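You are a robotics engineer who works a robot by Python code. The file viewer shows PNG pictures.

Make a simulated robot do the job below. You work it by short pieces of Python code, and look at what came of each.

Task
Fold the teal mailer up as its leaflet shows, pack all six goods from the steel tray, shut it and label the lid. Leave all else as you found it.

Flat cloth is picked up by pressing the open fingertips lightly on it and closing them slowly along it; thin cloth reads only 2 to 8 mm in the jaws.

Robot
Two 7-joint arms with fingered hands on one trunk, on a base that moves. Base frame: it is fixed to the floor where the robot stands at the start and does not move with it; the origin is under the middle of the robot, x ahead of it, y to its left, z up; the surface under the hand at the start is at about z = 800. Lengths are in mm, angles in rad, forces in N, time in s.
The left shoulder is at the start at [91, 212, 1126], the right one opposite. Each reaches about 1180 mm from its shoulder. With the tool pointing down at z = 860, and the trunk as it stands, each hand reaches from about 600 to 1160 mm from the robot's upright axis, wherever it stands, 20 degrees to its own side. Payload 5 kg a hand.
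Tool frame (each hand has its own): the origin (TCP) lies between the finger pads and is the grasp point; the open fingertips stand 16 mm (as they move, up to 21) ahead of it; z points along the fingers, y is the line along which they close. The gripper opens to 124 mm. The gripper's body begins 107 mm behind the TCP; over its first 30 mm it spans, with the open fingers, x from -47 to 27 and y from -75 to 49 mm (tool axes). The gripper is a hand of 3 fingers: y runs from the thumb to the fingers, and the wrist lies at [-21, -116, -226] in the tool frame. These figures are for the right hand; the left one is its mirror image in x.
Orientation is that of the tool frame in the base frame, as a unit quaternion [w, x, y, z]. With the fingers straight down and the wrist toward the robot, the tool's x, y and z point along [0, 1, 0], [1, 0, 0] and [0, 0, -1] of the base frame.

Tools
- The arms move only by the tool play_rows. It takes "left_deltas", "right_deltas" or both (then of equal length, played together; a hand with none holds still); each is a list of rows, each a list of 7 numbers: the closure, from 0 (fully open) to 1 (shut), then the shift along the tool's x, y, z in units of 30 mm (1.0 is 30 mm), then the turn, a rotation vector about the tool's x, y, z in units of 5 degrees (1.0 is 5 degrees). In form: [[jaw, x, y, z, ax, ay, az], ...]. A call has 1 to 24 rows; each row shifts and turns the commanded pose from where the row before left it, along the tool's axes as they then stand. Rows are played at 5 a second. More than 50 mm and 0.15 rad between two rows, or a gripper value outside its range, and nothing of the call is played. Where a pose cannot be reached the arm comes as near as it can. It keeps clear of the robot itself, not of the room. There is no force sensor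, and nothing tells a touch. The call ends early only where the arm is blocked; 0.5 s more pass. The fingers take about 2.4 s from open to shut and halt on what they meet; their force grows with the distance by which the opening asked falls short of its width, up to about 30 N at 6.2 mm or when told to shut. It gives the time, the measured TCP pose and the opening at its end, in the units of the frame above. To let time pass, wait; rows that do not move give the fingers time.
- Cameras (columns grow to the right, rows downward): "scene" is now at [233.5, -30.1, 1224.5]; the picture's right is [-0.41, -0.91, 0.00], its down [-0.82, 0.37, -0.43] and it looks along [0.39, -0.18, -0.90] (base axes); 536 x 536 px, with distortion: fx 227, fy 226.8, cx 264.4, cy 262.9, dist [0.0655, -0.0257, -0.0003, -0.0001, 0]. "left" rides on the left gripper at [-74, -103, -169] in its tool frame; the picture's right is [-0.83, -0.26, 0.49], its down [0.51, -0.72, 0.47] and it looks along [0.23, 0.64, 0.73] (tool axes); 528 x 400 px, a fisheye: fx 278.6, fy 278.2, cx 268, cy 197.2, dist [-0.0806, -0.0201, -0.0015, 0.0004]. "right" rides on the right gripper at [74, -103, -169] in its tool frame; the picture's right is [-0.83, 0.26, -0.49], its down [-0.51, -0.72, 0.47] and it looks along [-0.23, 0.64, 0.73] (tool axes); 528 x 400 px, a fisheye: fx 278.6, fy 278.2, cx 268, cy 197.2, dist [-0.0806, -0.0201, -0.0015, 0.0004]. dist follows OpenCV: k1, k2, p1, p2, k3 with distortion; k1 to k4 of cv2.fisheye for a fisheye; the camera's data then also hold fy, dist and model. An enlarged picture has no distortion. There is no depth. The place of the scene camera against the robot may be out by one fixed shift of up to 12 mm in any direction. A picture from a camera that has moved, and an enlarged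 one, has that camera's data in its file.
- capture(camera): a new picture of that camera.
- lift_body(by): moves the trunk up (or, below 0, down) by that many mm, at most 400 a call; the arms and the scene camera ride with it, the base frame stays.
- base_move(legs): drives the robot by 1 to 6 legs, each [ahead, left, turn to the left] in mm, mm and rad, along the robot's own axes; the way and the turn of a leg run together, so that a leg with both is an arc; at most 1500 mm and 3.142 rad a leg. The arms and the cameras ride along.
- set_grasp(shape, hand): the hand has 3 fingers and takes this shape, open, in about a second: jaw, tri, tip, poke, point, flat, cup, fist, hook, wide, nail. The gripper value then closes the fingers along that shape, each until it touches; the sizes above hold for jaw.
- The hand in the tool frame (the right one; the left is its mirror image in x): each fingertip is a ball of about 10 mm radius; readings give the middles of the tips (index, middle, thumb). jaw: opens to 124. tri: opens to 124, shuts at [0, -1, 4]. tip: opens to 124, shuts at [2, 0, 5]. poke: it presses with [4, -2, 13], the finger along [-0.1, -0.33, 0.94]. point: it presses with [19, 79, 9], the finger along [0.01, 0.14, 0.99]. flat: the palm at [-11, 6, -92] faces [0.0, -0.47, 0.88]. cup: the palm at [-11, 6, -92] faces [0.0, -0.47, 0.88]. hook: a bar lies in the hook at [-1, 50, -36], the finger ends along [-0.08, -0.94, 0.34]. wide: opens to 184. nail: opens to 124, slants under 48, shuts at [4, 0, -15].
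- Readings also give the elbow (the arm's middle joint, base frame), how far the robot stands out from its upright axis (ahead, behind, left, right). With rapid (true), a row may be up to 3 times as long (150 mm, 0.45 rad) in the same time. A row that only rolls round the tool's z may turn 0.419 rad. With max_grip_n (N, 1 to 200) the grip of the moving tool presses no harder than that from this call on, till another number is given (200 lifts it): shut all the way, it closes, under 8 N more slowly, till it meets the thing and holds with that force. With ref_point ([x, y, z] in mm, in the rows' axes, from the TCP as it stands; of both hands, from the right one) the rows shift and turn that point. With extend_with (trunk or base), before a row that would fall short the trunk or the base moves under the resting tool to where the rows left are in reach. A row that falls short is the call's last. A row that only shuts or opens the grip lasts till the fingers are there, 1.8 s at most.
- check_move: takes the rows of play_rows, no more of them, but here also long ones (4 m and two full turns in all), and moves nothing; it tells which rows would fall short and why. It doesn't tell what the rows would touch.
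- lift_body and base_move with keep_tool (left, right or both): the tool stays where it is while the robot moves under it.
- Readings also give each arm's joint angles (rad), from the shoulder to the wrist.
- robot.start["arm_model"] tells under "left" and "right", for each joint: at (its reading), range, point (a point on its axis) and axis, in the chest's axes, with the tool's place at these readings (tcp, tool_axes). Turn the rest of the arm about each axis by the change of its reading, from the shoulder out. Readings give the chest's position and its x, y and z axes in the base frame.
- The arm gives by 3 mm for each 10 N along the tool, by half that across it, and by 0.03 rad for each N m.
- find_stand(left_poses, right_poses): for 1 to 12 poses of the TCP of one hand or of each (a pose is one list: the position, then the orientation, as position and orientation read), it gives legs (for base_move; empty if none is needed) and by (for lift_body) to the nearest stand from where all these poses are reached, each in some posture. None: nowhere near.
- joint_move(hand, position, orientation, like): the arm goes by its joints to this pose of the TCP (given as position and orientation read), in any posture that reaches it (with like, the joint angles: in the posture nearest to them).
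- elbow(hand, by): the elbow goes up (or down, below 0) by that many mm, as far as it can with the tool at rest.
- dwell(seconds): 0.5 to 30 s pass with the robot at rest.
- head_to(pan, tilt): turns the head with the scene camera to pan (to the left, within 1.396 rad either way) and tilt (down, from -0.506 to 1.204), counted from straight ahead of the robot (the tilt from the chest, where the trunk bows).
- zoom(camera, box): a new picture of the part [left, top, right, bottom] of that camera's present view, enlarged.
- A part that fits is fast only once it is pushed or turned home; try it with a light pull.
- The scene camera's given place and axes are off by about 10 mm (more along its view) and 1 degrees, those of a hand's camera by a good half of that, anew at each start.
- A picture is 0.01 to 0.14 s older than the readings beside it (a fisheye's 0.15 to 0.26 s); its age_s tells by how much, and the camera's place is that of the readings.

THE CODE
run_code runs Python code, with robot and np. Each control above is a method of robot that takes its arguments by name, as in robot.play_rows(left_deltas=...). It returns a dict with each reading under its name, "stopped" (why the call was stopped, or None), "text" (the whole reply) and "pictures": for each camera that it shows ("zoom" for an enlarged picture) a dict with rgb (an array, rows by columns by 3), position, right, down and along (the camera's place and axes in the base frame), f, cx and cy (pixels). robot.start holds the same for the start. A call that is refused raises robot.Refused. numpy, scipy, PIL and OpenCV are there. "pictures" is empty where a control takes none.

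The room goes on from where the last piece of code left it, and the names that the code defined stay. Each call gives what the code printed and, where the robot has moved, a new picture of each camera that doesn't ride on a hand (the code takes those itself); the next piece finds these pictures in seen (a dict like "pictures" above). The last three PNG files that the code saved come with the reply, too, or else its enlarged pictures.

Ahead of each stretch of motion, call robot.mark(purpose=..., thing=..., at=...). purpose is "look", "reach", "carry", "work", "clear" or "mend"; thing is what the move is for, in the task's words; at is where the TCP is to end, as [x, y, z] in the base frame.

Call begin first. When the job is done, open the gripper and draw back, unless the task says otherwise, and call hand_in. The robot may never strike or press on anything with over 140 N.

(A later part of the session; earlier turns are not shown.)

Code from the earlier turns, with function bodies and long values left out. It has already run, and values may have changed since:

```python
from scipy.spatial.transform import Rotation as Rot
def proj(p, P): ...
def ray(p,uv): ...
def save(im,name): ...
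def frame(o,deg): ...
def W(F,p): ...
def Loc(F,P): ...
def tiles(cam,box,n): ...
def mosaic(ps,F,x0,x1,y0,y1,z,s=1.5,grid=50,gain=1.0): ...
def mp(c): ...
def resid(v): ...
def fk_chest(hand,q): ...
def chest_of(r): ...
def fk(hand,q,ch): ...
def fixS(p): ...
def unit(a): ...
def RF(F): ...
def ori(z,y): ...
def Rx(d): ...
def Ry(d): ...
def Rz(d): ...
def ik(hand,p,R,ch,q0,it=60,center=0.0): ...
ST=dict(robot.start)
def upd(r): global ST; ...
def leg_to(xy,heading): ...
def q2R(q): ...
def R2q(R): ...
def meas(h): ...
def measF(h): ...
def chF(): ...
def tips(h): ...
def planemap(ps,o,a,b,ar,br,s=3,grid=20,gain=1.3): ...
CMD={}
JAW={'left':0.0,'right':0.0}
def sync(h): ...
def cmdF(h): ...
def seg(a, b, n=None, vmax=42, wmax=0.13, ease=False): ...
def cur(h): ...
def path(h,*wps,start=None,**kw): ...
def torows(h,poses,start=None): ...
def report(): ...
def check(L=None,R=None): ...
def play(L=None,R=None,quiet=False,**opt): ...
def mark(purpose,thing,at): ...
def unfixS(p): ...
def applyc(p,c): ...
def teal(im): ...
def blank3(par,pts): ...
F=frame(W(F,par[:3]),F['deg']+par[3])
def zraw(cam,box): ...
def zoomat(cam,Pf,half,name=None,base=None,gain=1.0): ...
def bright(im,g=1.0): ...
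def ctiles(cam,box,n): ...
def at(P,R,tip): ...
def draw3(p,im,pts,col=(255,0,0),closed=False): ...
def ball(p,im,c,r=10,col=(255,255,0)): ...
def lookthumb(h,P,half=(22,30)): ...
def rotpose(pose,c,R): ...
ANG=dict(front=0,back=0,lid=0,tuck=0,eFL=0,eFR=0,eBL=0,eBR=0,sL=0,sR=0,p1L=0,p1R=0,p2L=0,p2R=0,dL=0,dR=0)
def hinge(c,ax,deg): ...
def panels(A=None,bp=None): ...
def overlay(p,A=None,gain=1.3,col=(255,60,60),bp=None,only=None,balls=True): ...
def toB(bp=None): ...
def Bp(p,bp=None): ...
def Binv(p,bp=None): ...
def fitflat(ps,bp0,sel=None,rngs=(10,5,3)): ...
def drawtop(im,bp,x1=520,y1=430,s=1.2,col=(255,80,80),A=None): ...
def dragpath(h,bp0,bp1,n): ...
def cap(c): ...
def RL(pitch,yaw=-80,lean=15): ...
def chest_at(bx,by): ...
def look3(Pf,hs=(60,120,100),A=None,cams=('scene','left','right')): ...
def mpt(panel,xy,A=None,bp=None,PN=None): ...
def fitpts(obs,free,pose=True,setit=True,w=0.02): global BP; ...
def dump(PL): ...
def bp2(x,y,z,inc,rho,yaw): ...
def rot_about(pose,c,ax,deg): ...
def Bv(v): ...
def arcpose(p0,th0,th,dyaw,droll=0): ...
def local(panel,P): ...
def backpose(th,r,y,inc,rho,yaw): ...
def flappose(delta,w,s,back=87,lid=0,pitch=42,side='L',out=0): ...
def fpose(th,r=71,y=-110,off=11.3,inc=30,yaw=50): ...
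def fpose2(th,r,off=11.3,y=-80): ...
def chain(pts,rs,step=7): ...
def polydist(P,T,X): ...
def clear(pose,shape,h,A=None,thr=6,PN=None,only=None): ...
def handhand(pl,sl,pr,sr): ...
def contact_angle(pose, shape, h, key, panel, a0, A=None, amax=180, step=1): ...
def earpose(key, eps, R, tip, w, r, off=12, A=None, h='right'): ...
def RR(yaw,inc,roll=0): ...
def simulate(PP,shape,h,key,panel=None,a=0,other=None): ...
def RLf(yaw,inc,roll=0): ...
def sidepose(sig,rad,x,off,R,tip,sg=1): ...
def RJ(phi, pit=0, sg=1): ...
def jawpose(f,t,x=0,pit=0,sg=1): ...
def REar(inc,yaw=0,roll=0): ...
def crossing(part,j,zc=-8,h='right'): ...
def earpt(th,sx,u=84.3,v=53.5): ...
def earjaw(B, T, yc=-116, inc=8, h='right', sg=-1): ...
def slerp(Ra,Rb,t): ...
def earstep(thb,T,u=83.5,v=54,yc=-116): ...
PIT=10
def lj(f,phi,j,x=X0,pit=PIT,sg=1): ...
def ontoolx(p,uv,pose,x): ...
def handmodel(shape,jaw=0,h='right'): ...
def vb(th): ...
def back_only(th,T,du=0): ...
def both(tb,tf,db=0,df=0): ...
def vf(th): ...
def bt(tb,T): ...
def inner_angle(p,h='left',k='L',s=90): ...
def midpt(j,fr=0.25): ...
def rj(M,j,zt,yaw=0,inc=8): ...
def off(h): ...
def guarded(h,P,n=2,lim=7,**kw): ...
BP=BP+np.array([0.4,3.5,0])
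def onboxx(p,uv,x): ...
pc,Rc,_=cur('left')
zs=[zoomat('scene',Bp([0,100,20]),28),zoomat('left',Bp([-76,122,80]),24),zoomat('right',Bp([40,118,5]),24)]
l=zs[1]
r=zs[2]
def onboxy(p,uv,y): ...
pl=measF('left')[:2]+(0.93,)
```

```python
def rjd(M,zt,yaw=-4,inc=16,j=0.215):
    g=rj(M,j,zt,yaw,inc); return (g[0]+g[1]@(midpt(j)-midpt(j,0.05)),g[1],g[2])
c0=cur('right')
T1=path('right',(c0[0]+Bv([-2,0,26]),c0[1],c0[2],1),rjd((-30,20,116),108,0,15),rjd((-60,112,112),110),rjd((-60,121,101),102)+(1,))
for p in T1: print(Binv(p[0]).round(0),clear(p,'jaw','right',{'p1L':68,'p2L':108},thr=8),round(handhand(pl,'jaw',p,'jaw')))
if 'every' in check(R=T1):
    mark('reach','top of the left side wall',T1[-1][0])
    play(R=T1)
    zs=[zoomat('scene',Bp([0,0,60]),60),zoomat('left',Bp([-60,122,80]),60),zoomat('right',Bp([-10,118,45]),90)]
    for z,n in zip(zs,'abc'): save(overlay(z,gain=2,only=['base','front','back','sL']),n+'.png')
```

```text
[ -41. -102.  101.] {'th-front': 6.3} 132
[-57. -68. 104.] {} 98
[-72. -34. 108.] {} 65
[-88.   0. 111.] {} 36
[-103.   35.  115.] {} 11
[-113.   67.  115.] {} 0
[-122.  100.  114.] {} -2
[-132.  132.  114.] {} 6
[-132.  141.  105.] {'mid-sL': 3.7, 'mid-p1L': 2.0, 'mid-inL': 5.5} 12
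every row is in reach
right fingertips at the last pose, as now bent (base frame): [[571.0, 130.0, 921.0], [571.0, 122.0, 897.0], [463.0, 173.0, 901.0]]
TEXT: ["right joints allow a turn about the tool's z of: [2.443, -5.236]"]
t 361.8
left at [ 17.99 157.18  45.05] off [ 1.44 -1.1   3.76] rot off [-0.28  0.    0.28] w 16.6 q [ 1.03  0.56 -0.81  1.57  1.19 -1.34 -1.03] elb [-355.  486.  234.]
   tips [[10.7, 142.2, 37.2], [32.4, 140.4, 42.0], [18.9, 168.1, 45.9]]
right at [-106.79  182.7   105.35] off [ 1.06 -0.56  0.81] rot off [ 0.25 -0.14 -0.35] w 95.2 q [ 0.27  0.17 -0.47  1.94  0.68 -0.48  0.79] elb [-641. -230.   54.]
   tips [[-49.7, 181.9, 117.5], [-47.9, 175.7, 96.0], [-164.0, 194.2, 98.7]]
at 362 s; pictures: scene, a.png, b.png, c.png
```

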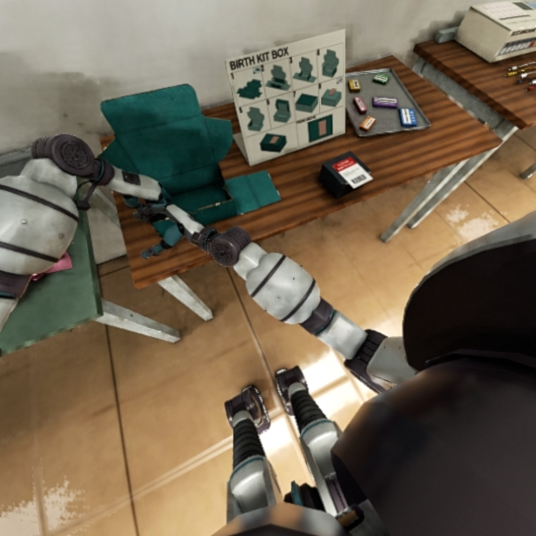

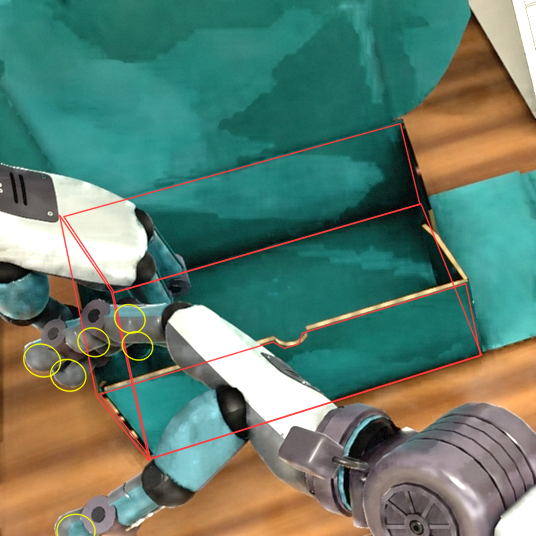

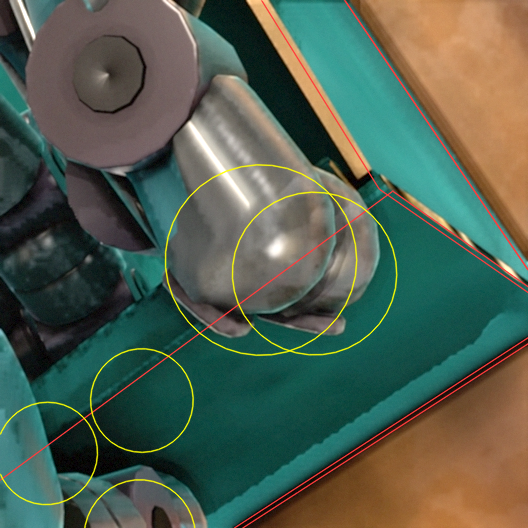

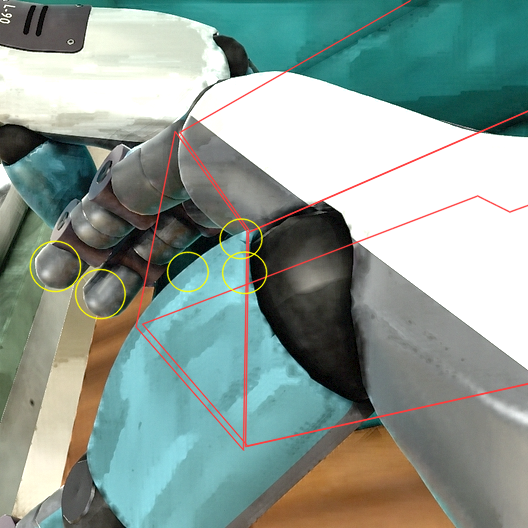

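```python
mark('work','press top of the left wall down, tabs into slots',rjd((-60,121,91),102)[0])
PR=[rjd((-60,121,z),102) for z in (96.5,93.5,91,91)]
play([cur('left')]*4,PR,quiet=True,max_grip_n=16)
print(off('right').round(1),off('left').round(1),ST['left_width'],[Binv(t).round(1) for t in tips('left')],[Binv(t).round(1) for t in tips('right')],ST['right_fingertips'])
zs=[zoomat('scene',Bp([0,100,20]),28),zoomat('left',Bp([-40,122,80]),70),zoomat('right',Bp([40,118,5]),30)]
for z,n in zip(zs,'abc'): save(overlay(z,gain=2.4,only=['slot1L','slot-1L'],balls=False),n+'.png')
```

```text
TEXT: ["left joints allow a turn about the tool's z of: [2.443, -2.094]", "right joints allow a turn about the tool's z of: [2.443, -5.411]"]
[ 0.2 -1.2  2.1] [ 2.2 -2.   4.6] 16.4 [array([-11.5, 106.7,  37.6]), array([ 11.5, 105.8,  42.8]), array([ -4.1, 135. ,  46.4])] [array([-73.4, 142.5, 110.3]), array([-71.9, 135.1,  89.6]), array([-189.3,  147.8,   99.4])] [[7.6, 57.7, 5.1], [-14.4, 58.9, 3.8], [0.7, -58.6, 3.5]]
at 363 s; pictures: scene, a.png, b.png, c.png
```

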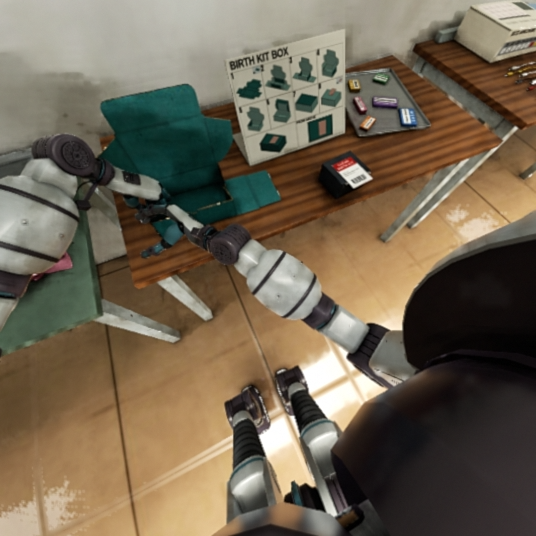

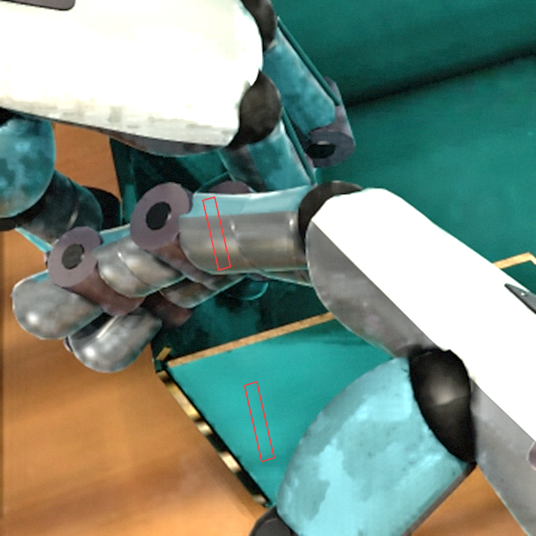

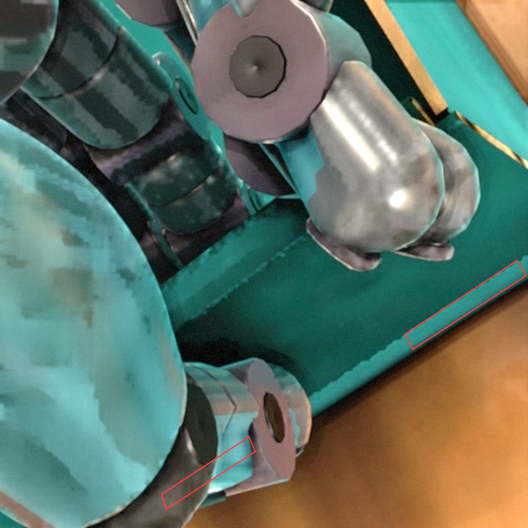

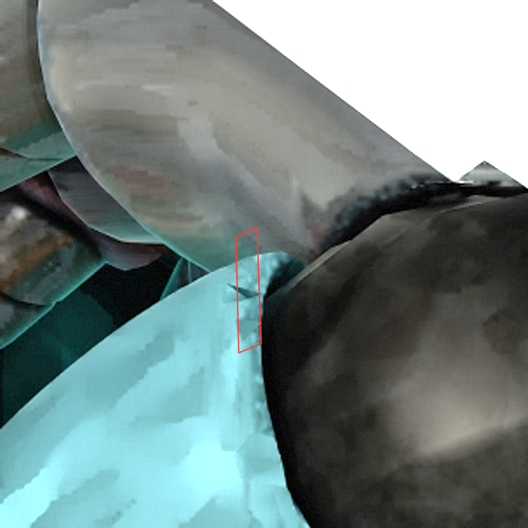

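```python
for z in (88.5,86.5):
    play(R=[rjd((-60,121,z),102)]*2,quiet=True)
    print(z,off('right').round(1),off('left').round(1),ST['left_width'],ST['left_fingertips'],Binv(tips('right')[1]).round(1),ST['right_fingertips'][1])
    if off('right')[2]>6: break
zs=[zoomat('scene',Bp([-76,122,80]),12),zoomat('left',Bp([-76,124,82]),24),zoomat('scene',Bp([50,110,10]),14)]
for z,n in zip(zs,'abc'): save(overlay(z,gain=2.4,only=['slot1L','slot-1L'],balls=False),n+'.png')
```

```text
TEXT: ["right joints allow a turn about the tool's z of: [2.443, -5.411]"]
88.5 [-0.2 -0.8  4.4] [ 2.2 -1.8  4.4] 16.4 [[-8.6, 16.1, 4.2], [15.0, 16.2, 3.0], [-0.5, -13.2, 1.6]] [-72.  136.1  90. ] [-14.5, 59.1, 4.5]
TEXT: ["right joints allow a turn about the tool's z of: [2.443, -5.411]"]
86.5 [ 0.1 -1.1  6.3] [ 2.1 -1.8  4.4] 16.5 [[-8.6, 16.1, 4.2], [13.8, 14.7, 2.7], [-0.5, -13.2, 1.6]] [-73.3 135.8  90.3] [-14.5, 57.5, 4.6]
at 365 s; pictures: scene, a.png, b.png, c.png
```

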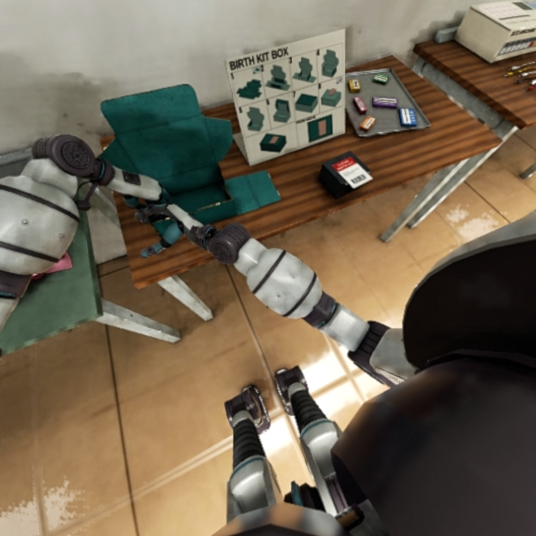

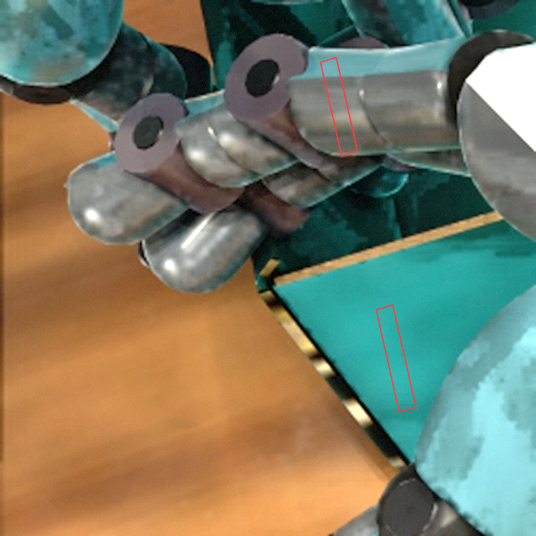

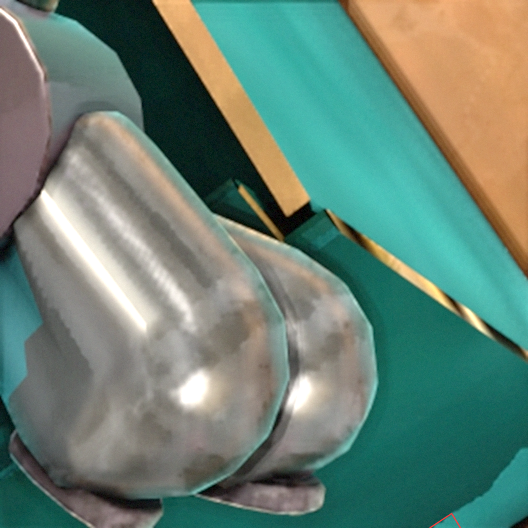

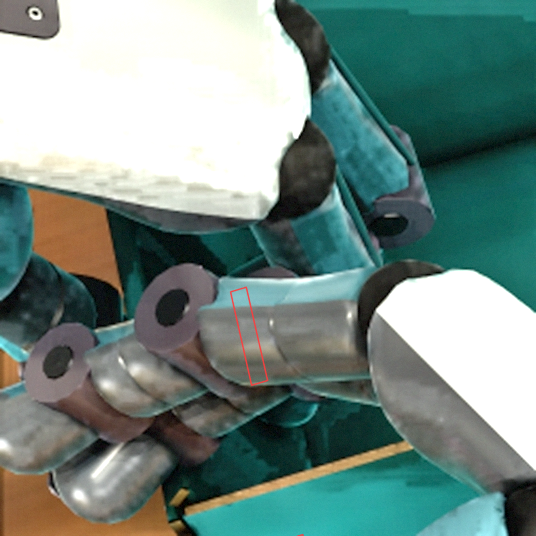

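```python
def jac(p,X):
    u0=proj(p,W(F,Bp(X))); return u0,np.array([proj(p,W(F,Bp(np.array(X)+e)))-u0 for e in np.eye(3)]).T
for p in zs[:2]:
    u0,J=jac(p,[-78.5,125,83]); print(u0,J.round(2))
from PIL import Image
s=zs[0]; im=bright(s['rgb'],2.2)[225:325,225:325]
save(np.array(Image.fromarray(im).resize((700,700),Image.BICUBIC)),'a.png')
im=bright(zs[1]['rgb'],2.2)[150:290,200:360]
save(np.array(Image.fromarray(im).resize((800,700),Image.BICUBIC)),'b.png')
z=zoomat('left',Bp([75,125,80]),30); save(bright(z['rgb'],2.2),'c.png')
```

```text
[257.09 282.55] [[-0.7  -4.39 -2.01]
 [-3.4   1.32 -2.53]]
[291.56 259.03] [[-10.18   5.89  -5.54]
 [  7.53   9.73  -3.51]]
at 365 s; pictures: a.png, b.png, c.png
```

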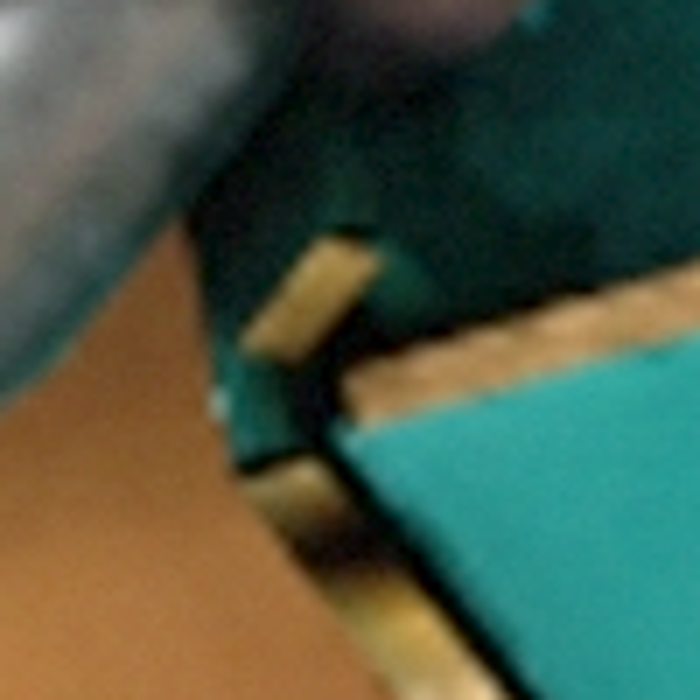

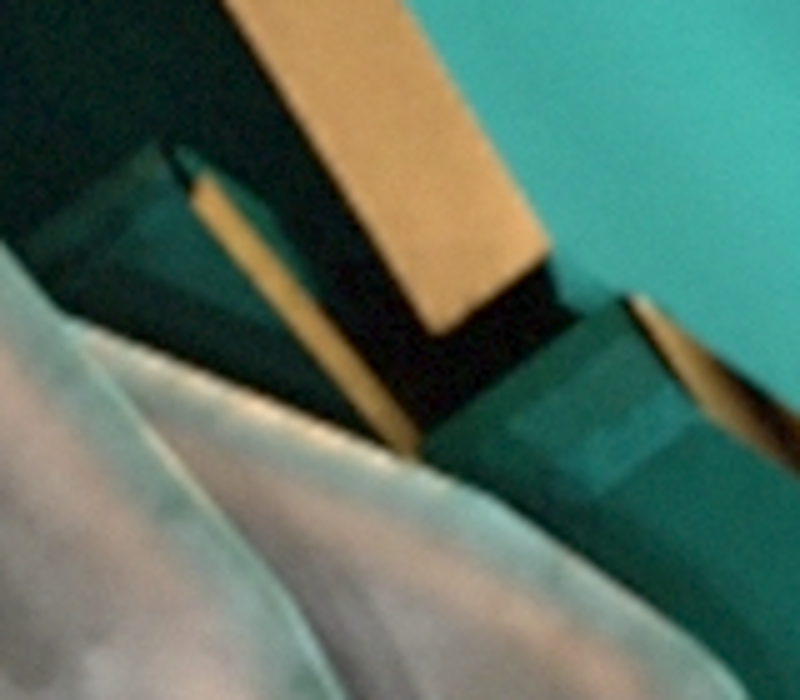

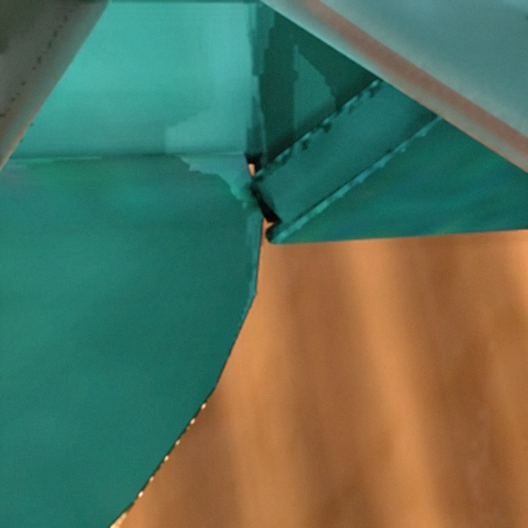

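```python
pc,Rc,_=cur('left')
pe=pc+Bv([0,-4,3])
mark('work','seat the left inner wall',pe)
play([(pc+Bv([0,-1,1.5]),Rc,0.86),(pc+Bv([0,-2.5,3]),Rc,0.82),(pe,Rc,0.79),(pe,Rc,0.79)],quiet=True,max_grip_n=12)
print(off('right').round(1),off('left').round(1),ST['left_width'],[Binv(t).round(1) for t in tips('left')],Binv(tips('right')[1]).round(1))
def spinepics():
    global zs
    zs=[zoomat('scene',Bp([-76,122,80]),12),zoomat('left',Bp([-76,124,82]),24),zoomat('scene',Bp([0,20,50]),55)]
    u=proj(zs[0],W(F,Bp([-78.5,124,83]))).astype(int)
    save(np.array(Image.fromarray(bright(zs[0]['rgb'],2.2)[u[1]-50:u[1]+50,u[0]-50:u[0]+50]).resize((700,700),Image.BICUBIC)),'a.png')
    save(bright(zs[1]['rgb'],2.2),'b.png'); save(overlay(zs[2],gain=2,only=['base','front','back','sL']),'c.png')
spinepics()
```

```text
TEXT: ["left joints allow a turn about the tool's z of: [2.443, -2.094]"]
[-0.  -2.   5.3] [-0.4  0.5 -0.5] 25.2 [array([-13.9, 100.3,  36.1]), array([  8.9, 101.2,  40.7]), array([ -6.2, 137.9,  45. ])] [-72.7 134.9  87.4]
at 367 s; pictures: scene, a.png, b.png, c.png
```

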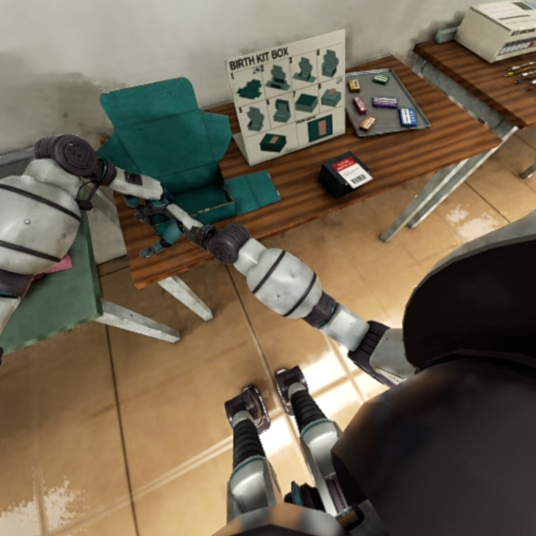

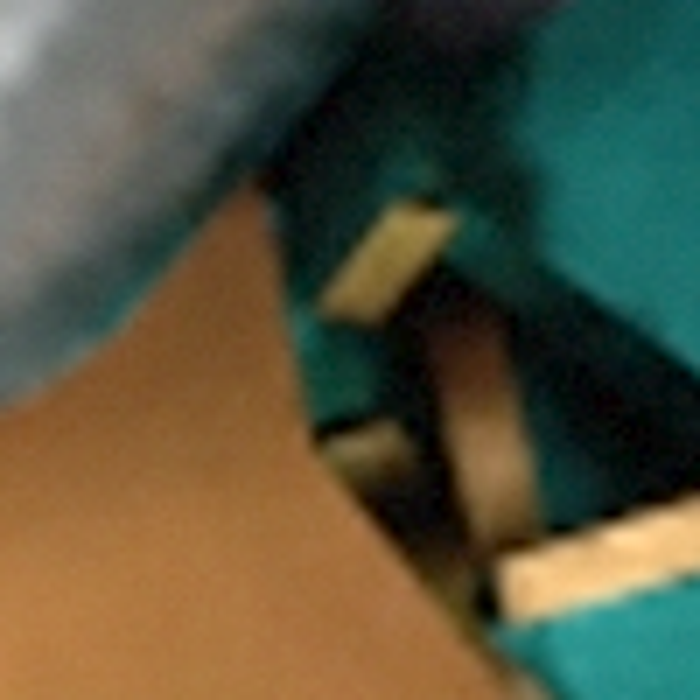

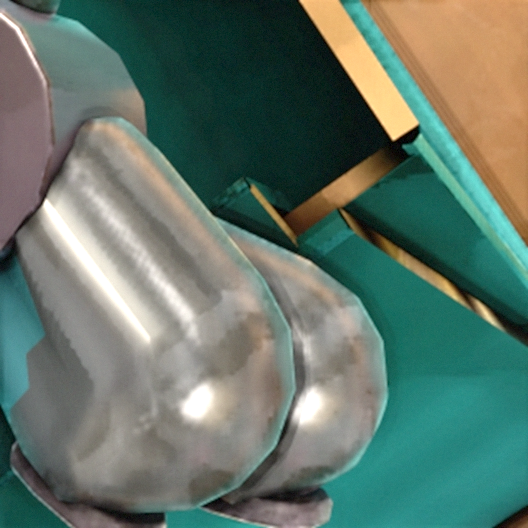

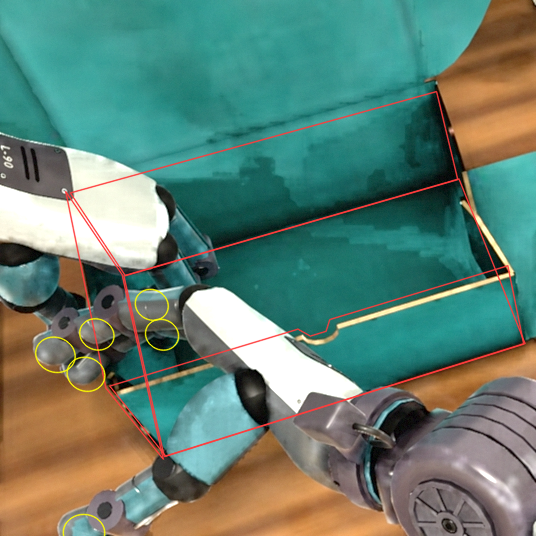

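```python
report(); print(ST['right_fingertips'])
pm,Rm_=measF('right')[:2]
for k,S in handmodel('jaw',0.215,'right').items():
    X=np.array([Binv(pm+Rm_@s[:3]) for s in S]); i=np.argmin(X[:,2]-S[:,3]); print(k,X[i].round(1),S[i,3])
print(Binv(pm+Rm_@midpt(0.215,0)).round(1))
zs=[zoomat('scene',Bp([-60,100,85]),26),zoomat('left',Bp([-60,122,85]),50),zoomat('right',Bp([-60,125,85]),50)]
for z,n in zip(zs,'abc'): save(bright(z['rgb'],2.2),n+'.png')
```

```text
left at [ 15.87 154.78  43.75] off [-0.43  0.5  -0.54] rot off [-0.29  0.11  0.29] w 25.2 q [ 1.03  0.56 -0.82  1.57  1.18 -1.35 -1.02] elb [-354.  486.  233.]
   tips [[7.5, 135.5, 36.1], [30.3, 135.0, 40.7], [17.5, 172.6, 45.0]]
right at [-107.07  181.16  103.15] off [-0.01 -2.    5.3 ] rot off [-0.16 -1.63 -0.47] w 95.5 q [ 0.3   0.2  -0.5   1.95  0.6  -0.52  0.97] elb [-621. -246.   57.]
   tips [[-49.1, 180.1, 110.7], [-49.1, 173.6, 87.4], [-164.6, 192.8, 101.2]]
[[7.6, 57.7, 5.1], [-16.6, 58.0, 5.3], [0.7, -58.6, 3.5]]
idx [-72.5 141.5 111.5] 10.0
mid [-72.8 134.8  88. ] 10.0
th [-190.2  147.   100.5] 10.0
palm [-192.3    3.2  121. ] 20.0
wrist [-212.   -16.8  125.5] 38.0
cam [-248.     5.5  217.8] 22.0
[-59.8 120.1  93.4]
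at 367 s; pictures: a.png, b.png, c.png
```

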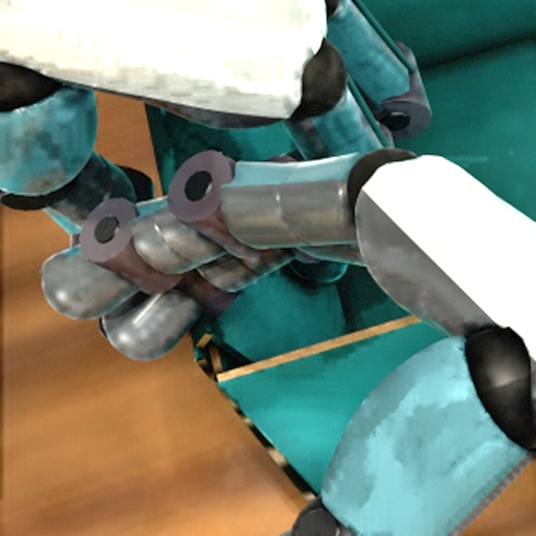

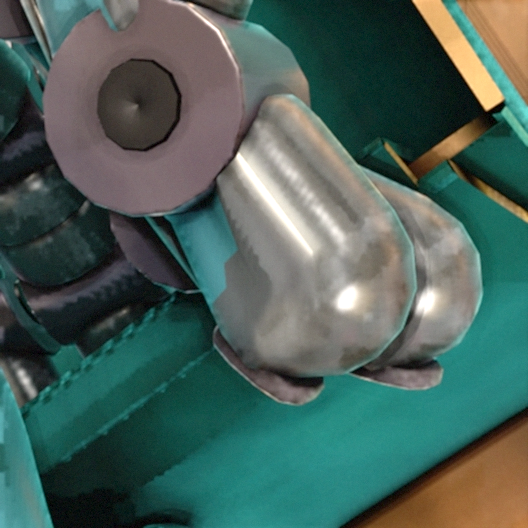

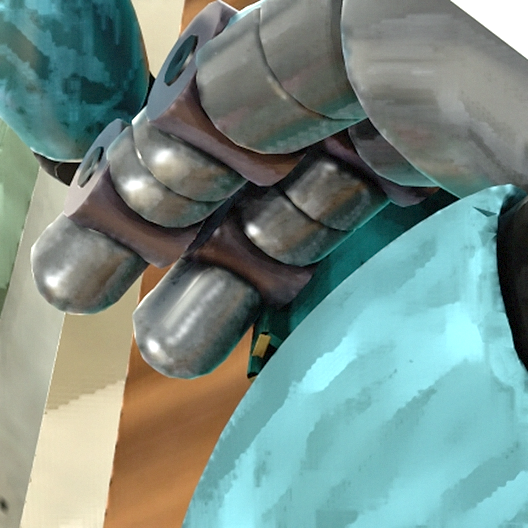

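```python
for z in (83.5,80.5):
    play(R=[rjd((-60,121,z),102-(86.5-z))]*2,quiet=True)
    pm,Rm_=measF('right')[:2]
    print(z,off('right').round(1),np.degrees(Rot.from_matrix(Rm_@cur('right')[1].T).as_rotvec()).round(2),Binv(pm+Rm_@midpt(0.215,0)).round(1),ST['right_fingertips'][1])
    if off('right')[2]>10: break
spinepics()
```

```text
TEXT: ["right joints allow a turn about the tool's z of: [2.443, -5.411]"]
83.5 [ 0.1 -0.4  8.3] [-0.02 -2.06 -0.3 ] [-59.6 122.   93.8] [-14.0, 58.0, 4.9]
TEXT: ["right joints allow a turn about the tool's z of: [2.443, -5.411]"]
80.5 [ 0.6 -1.2  9.6] [-0.15 -2.49 -0.39] [-59.  121.   92.7] [-13.8, 59.1, 5.5]
at 368 s; pictures: scene, a.png, b.png, c.png
```

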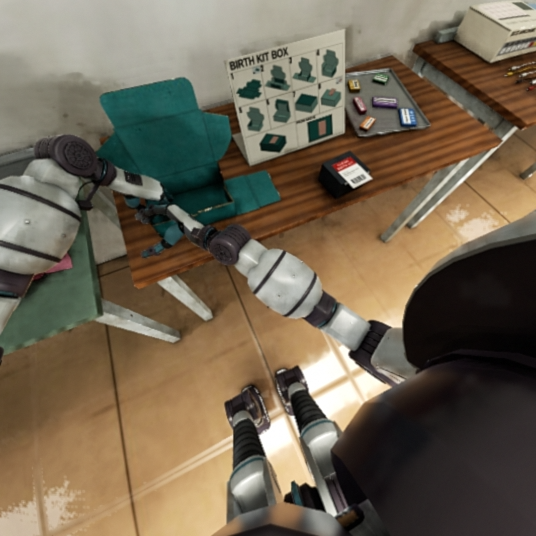

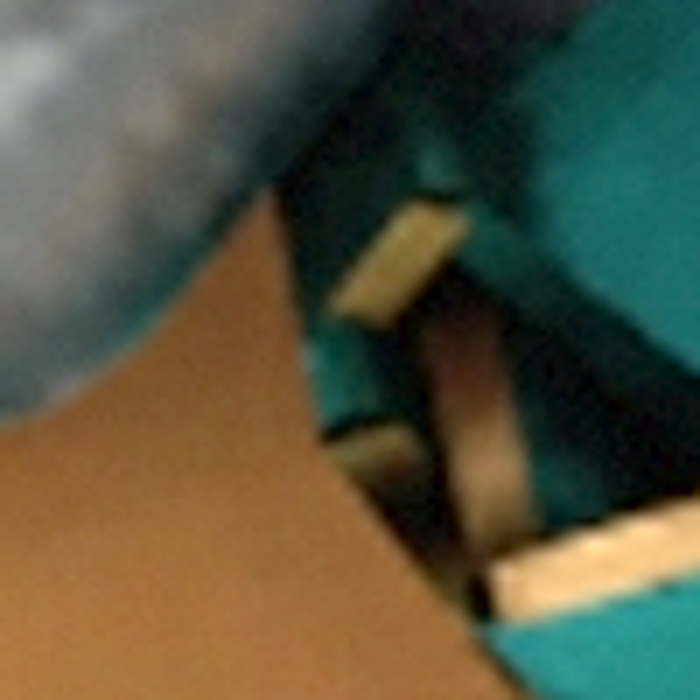

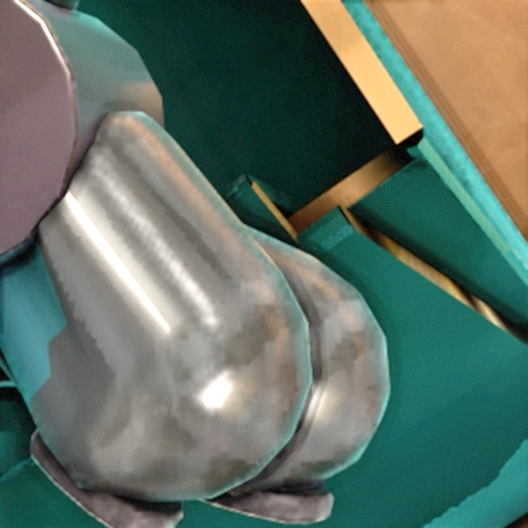

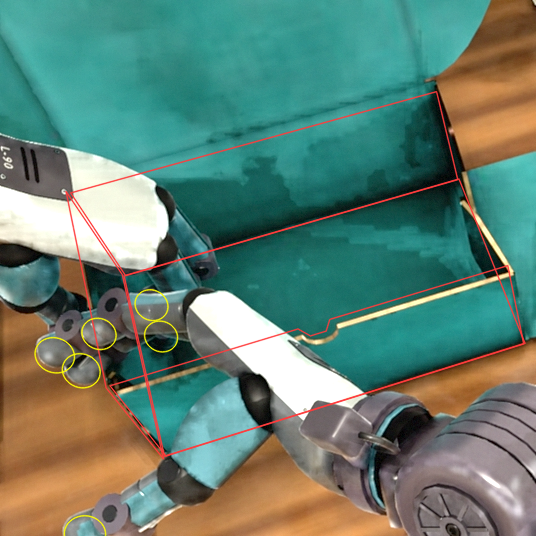

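```python
sync('right')
z=zoomat('scene',Bp([0,0,50]),55); l=zoomat('left',Bp([-20,120,40]),110)
c0=cur('right'); pl=measF('left')[:2]+(0.79,)
JA=0.09
def rj2(M,j,zt,yaw,inc,jc=None):
    p=rj(M,j,zt,yaw,inc); return (p[0],p[1],j if jc is None else jc)
T2=path('right',rjd((-63,118,106),108)+(1,),rjd((-62,30,110),106,0,15),rj2((0,-70,108),JA,80,6,13),rj2((34,-113,101),JA,66,8,13),rj2((43,-117,93),JA,66,7,13)+(1,))
ok=True
for p in T2:
    c=clear(p,'jaw','right',{'front':84.5,'back':84,'eBR':96,'p1L':50,'p2L':115},thr=8); hh=handhand(pl,'jaw',p,'jaw'); print(round(p[2],2),Binv(p[0]).round(0),c,round(hh))
save(overlay(z,gain=2,only=['base','front','back','eBR','eFR'],A={'front':84.5,'back':84,'eBR':96}),'a.png'); save(overlay(l,gain=2,only=['base','front','back','sL'],A={'front':84.5,'back':84}),'b.png')
```

```text
0.21 [-135.  138.  110.] {'mid-sL': 7.3, 'mid-p1L': 3.9, 'mid-inL': 6.6} 11
0.21 [-135.  107.  110.] {} 8
0.21 [-135.   76.  111.] {} 11
0.21 [-135.   45.  111.] {} 26
0.17 [-117.   11.  106.] {} 32
0.13 [-98. -22. 100.] {} 54
0.09 [-79. -56.  95.] {} 80
0.09 [-62. -79.  89.] {} 101
0.09 [ -45. -102.   84.] {'th-front': 6.2} 124
0.09 [ -37. -104.   80.] {'mid-eBR': 3.6, 'th-front': -0.8, 'th-eFR': 2.3} 129
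at 368 s; pictures: a.png, b.png
```

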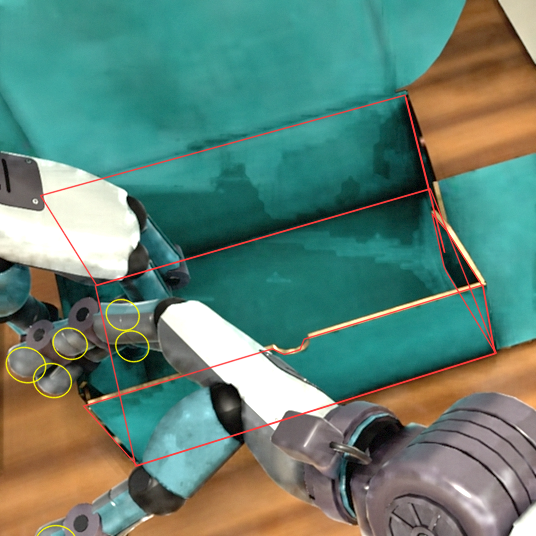

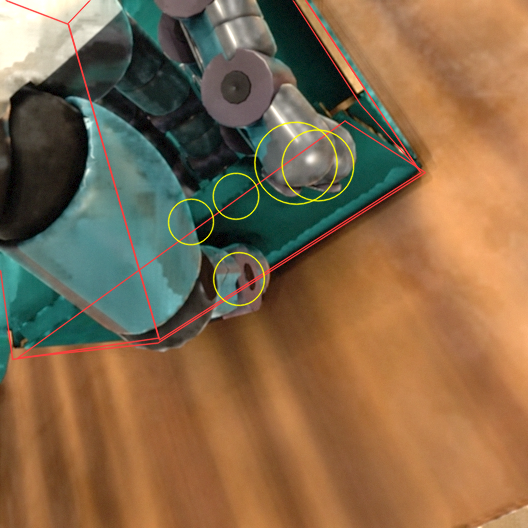

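```python
BP=BP+np.array([0,-1.5,0]); ANG.update(front=84.5,back=82.5,eBR=93,p1L=50,p2L=115)
JA=0.04
T2=path('right',rjd((-64,119,106),108)+(1,),rjd((-63,30,110),106,0,15),rj2((0,-70,108),JA,80,5,13),rj2((36,-117,101),JA,66,5,13),rj2((45,-120,93),JA,66,5,13)+(1,))
V=[rj2((x,-120,z),JA,66,5,13) for x,z in ((44.5,87.5),(41.5,85),(38.5,82.8),(36,81))]
hh=min(handhand(pl,'jaw',p,'jaw') for p in T2); print(hh,[clear(p,'jaw','right',thr=6) for p in T2[-3:]],Binv(V[-1][0]+V[-1][1]@np.array([0,-70,3])))
if hh>6 and 'every' in check(R=T2+V):
    mark('mend','hold front and back walls upright',V[-1][0])
    play(R=T2+V,quiet=True,max_grip_n=12)
    print(ST['right_fingertips'],[Binv(t).round(1) for t in tips('right')],off('right'),off('left'))
    ANG.update(back=89)
    zs=[zoomat('scene',Bp([-10,0,50]),55),zoomat('scene',Bp([0,-120,70]),32)]
    for z,n in zip(zs,'abc'): save(overlay(z,gain=1.9,only=['base','front','back','eBR','eFR','sL','lid']),n+'.png')
```

```text
9.432566571006957 [{}, {}, {'mid-eBR': 2.5, 'th-front': 1.5, 'th-eFR': 3.9}] [-114.47 -107.24   59.99]
every row is in reach
right fingertips at the last pose, as now bent (base frame): [[568.0, -121.0, 880.0], [571.0, -127.0, 859.0], [457.0, -95.0, 854.0]]
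TEXT: ["right joints allow a turn about the tool's z of: [1.047, -5.585]"]
[[9.0, 69.1, 5.1], [-13.6, 71.1, 4.8], [-0.6, -69.8, 3.1]] [array([ 20.2, -91.9,  86.2]), array([ 26.7, -96.8,  65. ]), array([-113.7, -108. ,   51.6])] [ 0.63 -0.69 -8.92] [ 1.32 -0.13  0.16]
at 372 s; pictures: scene, a.png, b.png
```

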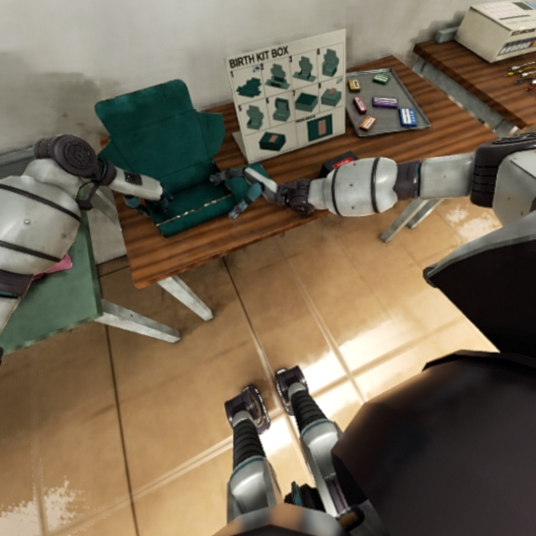

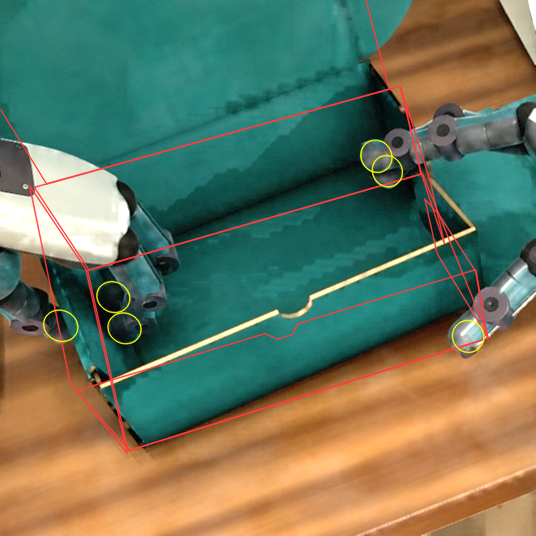

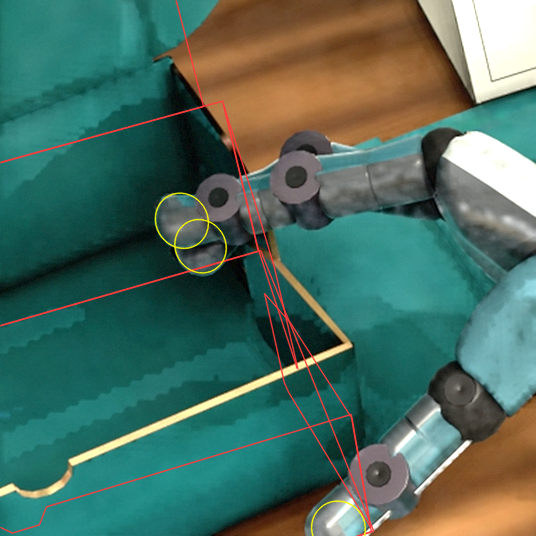

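```python
report()
q=np.array(ST['right_joint angles']); pp,RRr,P,A=fk('right',q,chF()); print(P.round(0))
zs=[zoomat('scene',Bp([0,0,50]),55),zoomat('scene',np.array([-90,-480,50.]),50),zoomat('left',Bp([-20,120,40]),110)]
for z,n in zip(zs,'abc'): save(bright(z['rgb'],1.7),n+'.png')
```

```text
left at [ 17.62 154.15  44.45] off [ 1.32 -0.13  0.16] rot off [-0.18  0.13  0.3 ] w 25.2 q [ 1.03  0.56 -0.82  1.57  1.18 -1.34 -1.02] elb [-355.  486.  232.]
   tips [[8.7, 134.8, 35.9], [32.0, 134.4, 41.4], [19.3, 170.4, 45.6]]
right at [-36.34 -68.84  65.85] off [ 0.63 -0.69 -8.92] rot off [-0.12  0.91  0.09] w 116.9 q [ 1.12  0.95 -1.54  1.6   0.78  0.5   1.52] elb [-429. -534.  317.]
   tips [[29.9, -59.9, 86.2], [36.1, -65.2, 65.0], [-104.7, -67.9, 51.6]]
[[-655.  -83.  528.]
 [-655. -167.  528.]
 [-594. -284.  471.]
 [-430. -536.  319.]
 [-329. -478.  230.]
 [-148. -296.   75.]
 [-115. -253.   71.]]
at 372 s; pictures: a.png, b.png, c.png
```

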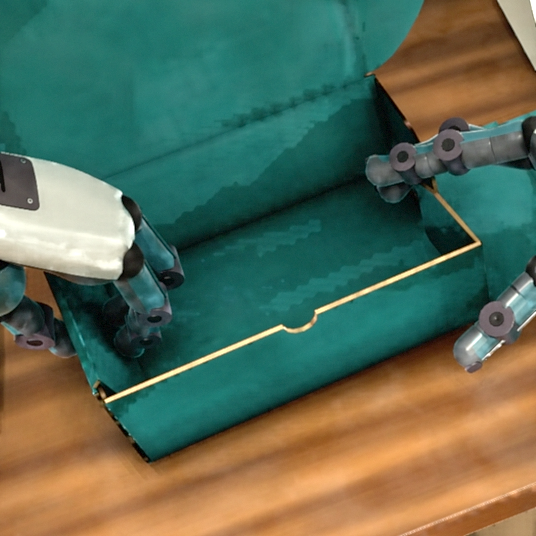

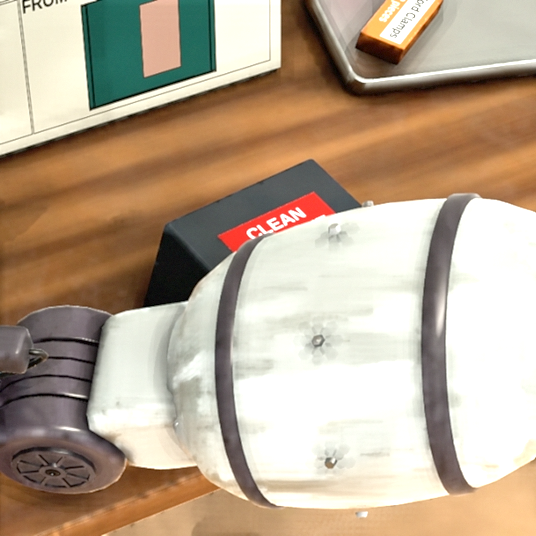

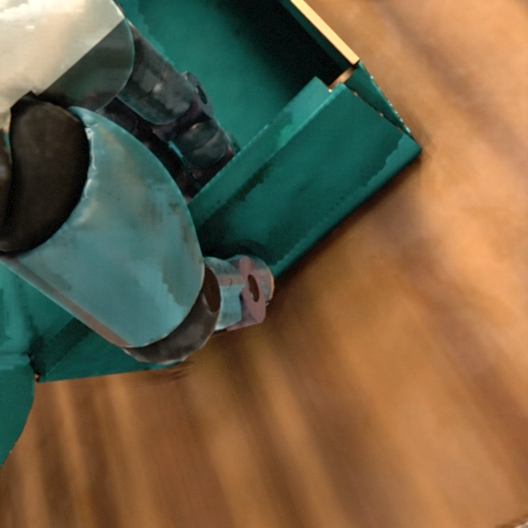

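```python
BPk=BP.copy(); BP=BPk+np.array([0,1.5,0]); old=rjd((-60,121,80.5),96); BP=BPk
cn=cur('right'); dR=c0[1].T@cn[1]; dp=c0[1].T@(cn[0]-c0[0])
pt=old[0]+old[1]@dp; Rt=old[1]@dR
print(type(CMD['right']),len(CMD['right']))
CMD['right']=(W(F,pt),RF(F)@Rt); report()
a,_,b=zs
fitpts([(a,'front',(-162.3,125),(106,401)),(a,'front',(-162.3,-125),(479,243)),(a,'base',(-81,126),(150,461)),(a,'base',(-81,-126),(487,320)),(a,'back',(161.5,-125),(373,76)),(b,'base',(-81,126),(420,150)),(b,'front',(-162.3,125),(355,63)),(b,'sL',(-82.6,209.4),(343,83)),(b,'base',(81,126),(176,367))],['front','back','sL'],w=0.05)
zs=[zoomat('scene',Bp([0,0,50]),55),zoomat('scene',Bp([70,-270,0]),30),zoomat('right',Bp([30,-200,0]),150)]
for z,n in zip(zs,'abc'): save(overlay(z,gain=1.7),n+'.png')
print([Binv(t).round(1) for t in tips('left')],[Binv(t).round(1) for t in tips('right')])
```

```text
<class 'tuple'> 2
left at [ 17.62 154.15  44.45] off [ 1.32 -0.13  0.16] rot off [-0.18  0.13  0.3 ] w 25.2 q [ 1.03  0.56 -0.82  1.57  1.18 -1.34 -1.02] elb [-355.  486.  232.]
   tips [[8.7, 134.8, 35.9], [32.0, 134.4, 41.4], [19.3, 170.4, 45.6]]
right at [-36.34 -68.84  65.85] off [ 0.75 -2.44  4.34] rot off [-0.27 -1.58 -0.3 ] w 116.9 q [ 1.12  0.95 -1.54  1.6   0.78  0.5   1.52] elb [-429. -534.  317.]
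   tips [[29.9, -59.9, 86.2], [36.1, -65.2, 65.0], [-104.7, -67.9, 51.6]]
pose [27.76 34.03  4.62] {'front': 84.7, 'back': 88.3, 'sL': 89.6} res [2.9 0.3 2.8 4.6 0.4 0.5 0.8 0.2 1.6]
[array([-10.9, 102. ,  35.9]), array([12.4, 99.7, 41.4]), array([  2.6, 136.6,  45.6])] [array([ -5.4, -93.8,  86.2]), array([  0.3, -99.5,  65. ]), array([-140.3,  -90.9,   51.6])]
at 372 s; pictures: a.png, b.png, c.png
```

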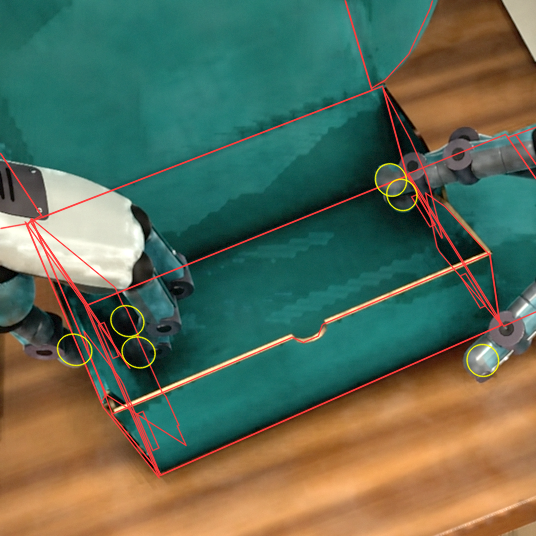

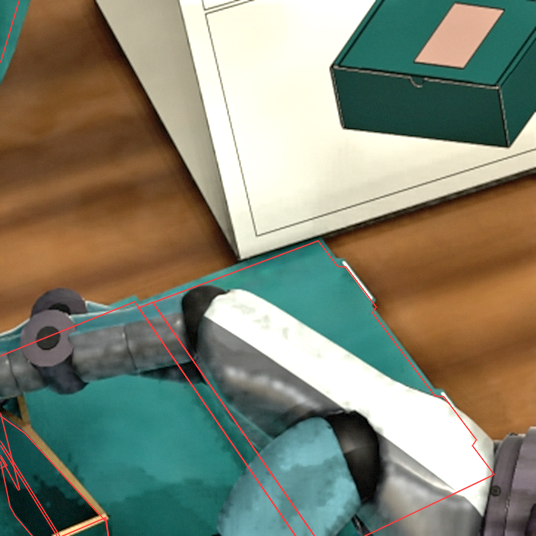

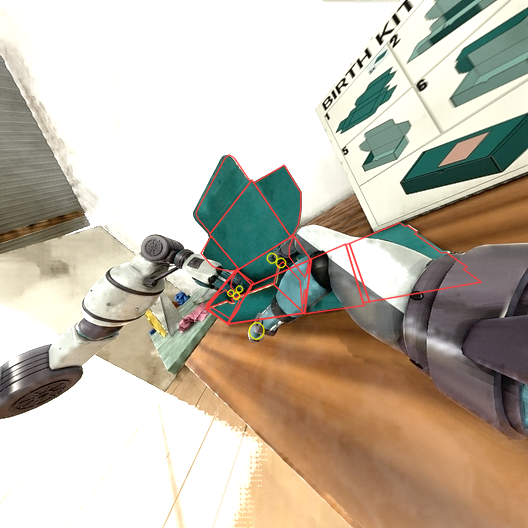

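```python
c0=cur('right'); Mn=Binv(c0[0]+c0[1]@midpt(JA)); print(Mn)
T3=path('right',rj2((Mn[0]+1,Mn[1],88),JA,56,-2,13)+(1,),rj2((26,-120,99),JA,63,2,13)+(1,),rj2((40,-120,99),JA,66,4,13)+(1,),rj2((44.5,-120,93),JA,66,5,13)+(1,))
ANG.update(back=83)
pl2=jawpose((101,37),(138.5,44),-1,PIT); pl2=(pl2[0],pl2[1],JAW['left'])
L=path('left',pl2+(3,))
print([np.degrees(Rot.from_matrix(a[1].T@b[1]).magnitude()).round(1) for a,b in zip([c0]+T3,T3)])
cl=[clear(p,'jaw','right',thr=10) for p in T3]; print(cl)
if 'every' in check(L,T3):
    mark('mend','hold front and back walls upright',T3[-1][0])
    play(L,T3,max_grip_n=12)
    zs=[zoomat('scene',Bp([-10,0,50]),55),zoomat('scene',Bp([0,-120,70]),32)]
    for z,n in zip(zs,'abc'): save(overlay(z,gain=1.9,only=['base','front','back','eBR','eFR','sL','lid']),n+'.png')
```

```text
[   6.65 -121.56   64.15]
[np.float64(9.2), np.float64(4.3), np.float64(2.3), np.float64(2.6)]
[{'mid-eBR': 6.3}, {}, {'mid-eBR': 8.4, 'th-front': 4.6, 'th-eFR': 6.6}, {'mid-eBR': 2.8, 'th-front': 2.2, 'th-eFR': 4.7}]
every row is in reach
left fingertips at the last pose, as now bent (base frame): [[615.0, 64.0, 840.0], [637.0, 61.0, 845.0], [630.0, 99.0, 850.0]]
right fingertips at the last pose, as now bent (base frame): [[610.0, -130.0, 909.0], [617.0, -137.0, 887.0], [479.0, -118.0, 863.0]]
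Traceback (most recent call last):
  File "code175", line 10, in <module>
    play(L,T3,max_grip_n=12)
    ~~~~^^^^^^^^^^^^^^^^^^^^
  File "code19", line 52, in play
    assert np.linalg.norm(rows[:,1:4],axis=1).max()*30<=50 and np.radians(np.linalg.norm(rows[:,4:6] if 0 else rows[:,4:7],axis=1).max()*5)<=0.1495 or opt.pop('nocheck',False),(h,np.linalg.norm(rows[:,1:4],axis=1).max()*30,np.radians(np.linalg.norm(rows[:,4:7],axis=1).max()*5))
           ^^^^^^^^^^^^^^^^^^^^^^^^^^^^^^^^^^^^^^^^^^^^^^^^^^^^^^^^^^^^^^^^^^^^^^^^^^^^^^^^^^^^^^^^^^^^^^^^^^^^^^^^^^^^^^^^^^^^^^^^^^^^^^^^^^^^^^^^^^^^^^^^^^^^^^^^^^^^^^^^^^^^
AssertionError: ('right', np.float64(19.733010775175362), np.float64(0.1600557275621018))
at 372 s; pictures: scene
```

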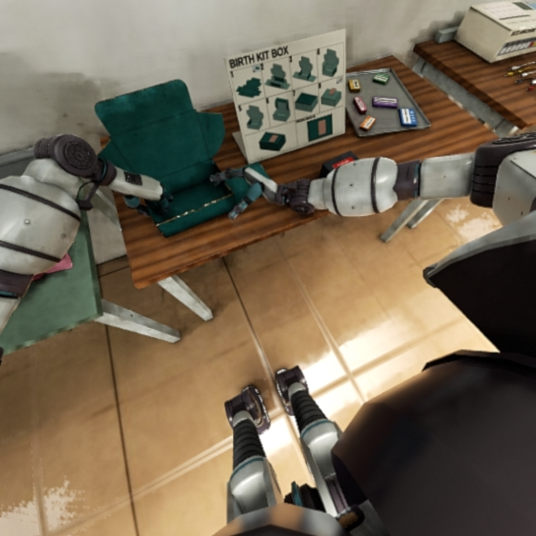

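```python
T3=path('right',rj2((Mn[0]+1,Mn[1],88),JA,60,-2,13)+(2,),rj2((26,-120,99),JA,64,2,13)+(1,),rj2((40,-120,99),JA,66,4,13)+(1,),rj2((44.5,-120,93),JA,66,5,13)+(1,))
play(L,T3,max_grip_n=12)
zs=[zoomat('scene',Bp([-10,0,50]),55),zoomat('scene',Bp([0,-120,70]),32)]
for z,n in zip(zs,'abc'): save(overlay(z,gain=1.9,only=['base','front','back','eBR','eFR','sL','lid']),n+'.png')
```

```text
TEXT: ["left joints allow a turn about the tool's z of: [2.618, -3.491]", "right joints allow a turn about the tool's z of: [1.222, -1.745]"]
t 374.5
left at [ 15.33 150.97  45.45] off [-0.68 -0.98 -1.83] rot off [-0.27 -0.08  0.05] w 26.2 q [ 1.02  0.56 -0.81  1.61  1.1  -1.32 -0.86] elb [-359.  487.  229.]
   tips [[10.0, 131.8, 36.7], [32.3, 133.4, 42.2], [14.4, 168.6, 47.1]]
right at [ -1.55 -74.77  81.65] off [-1.05 -2.05  1.42] rot off [-0.01  0.04 -0.29] w 116.7 q [ 1.26  0.88 -1.66  1.42  0.58  0.69  1.72] elb [-385. -511.  334.]
   tips [[60.7, -57.4, 108.3], [67.5, -62.0, 85.8], [-69.3, -83.0, 60.6]]
at 375 s; pictures: scene, a.png, b.png
```

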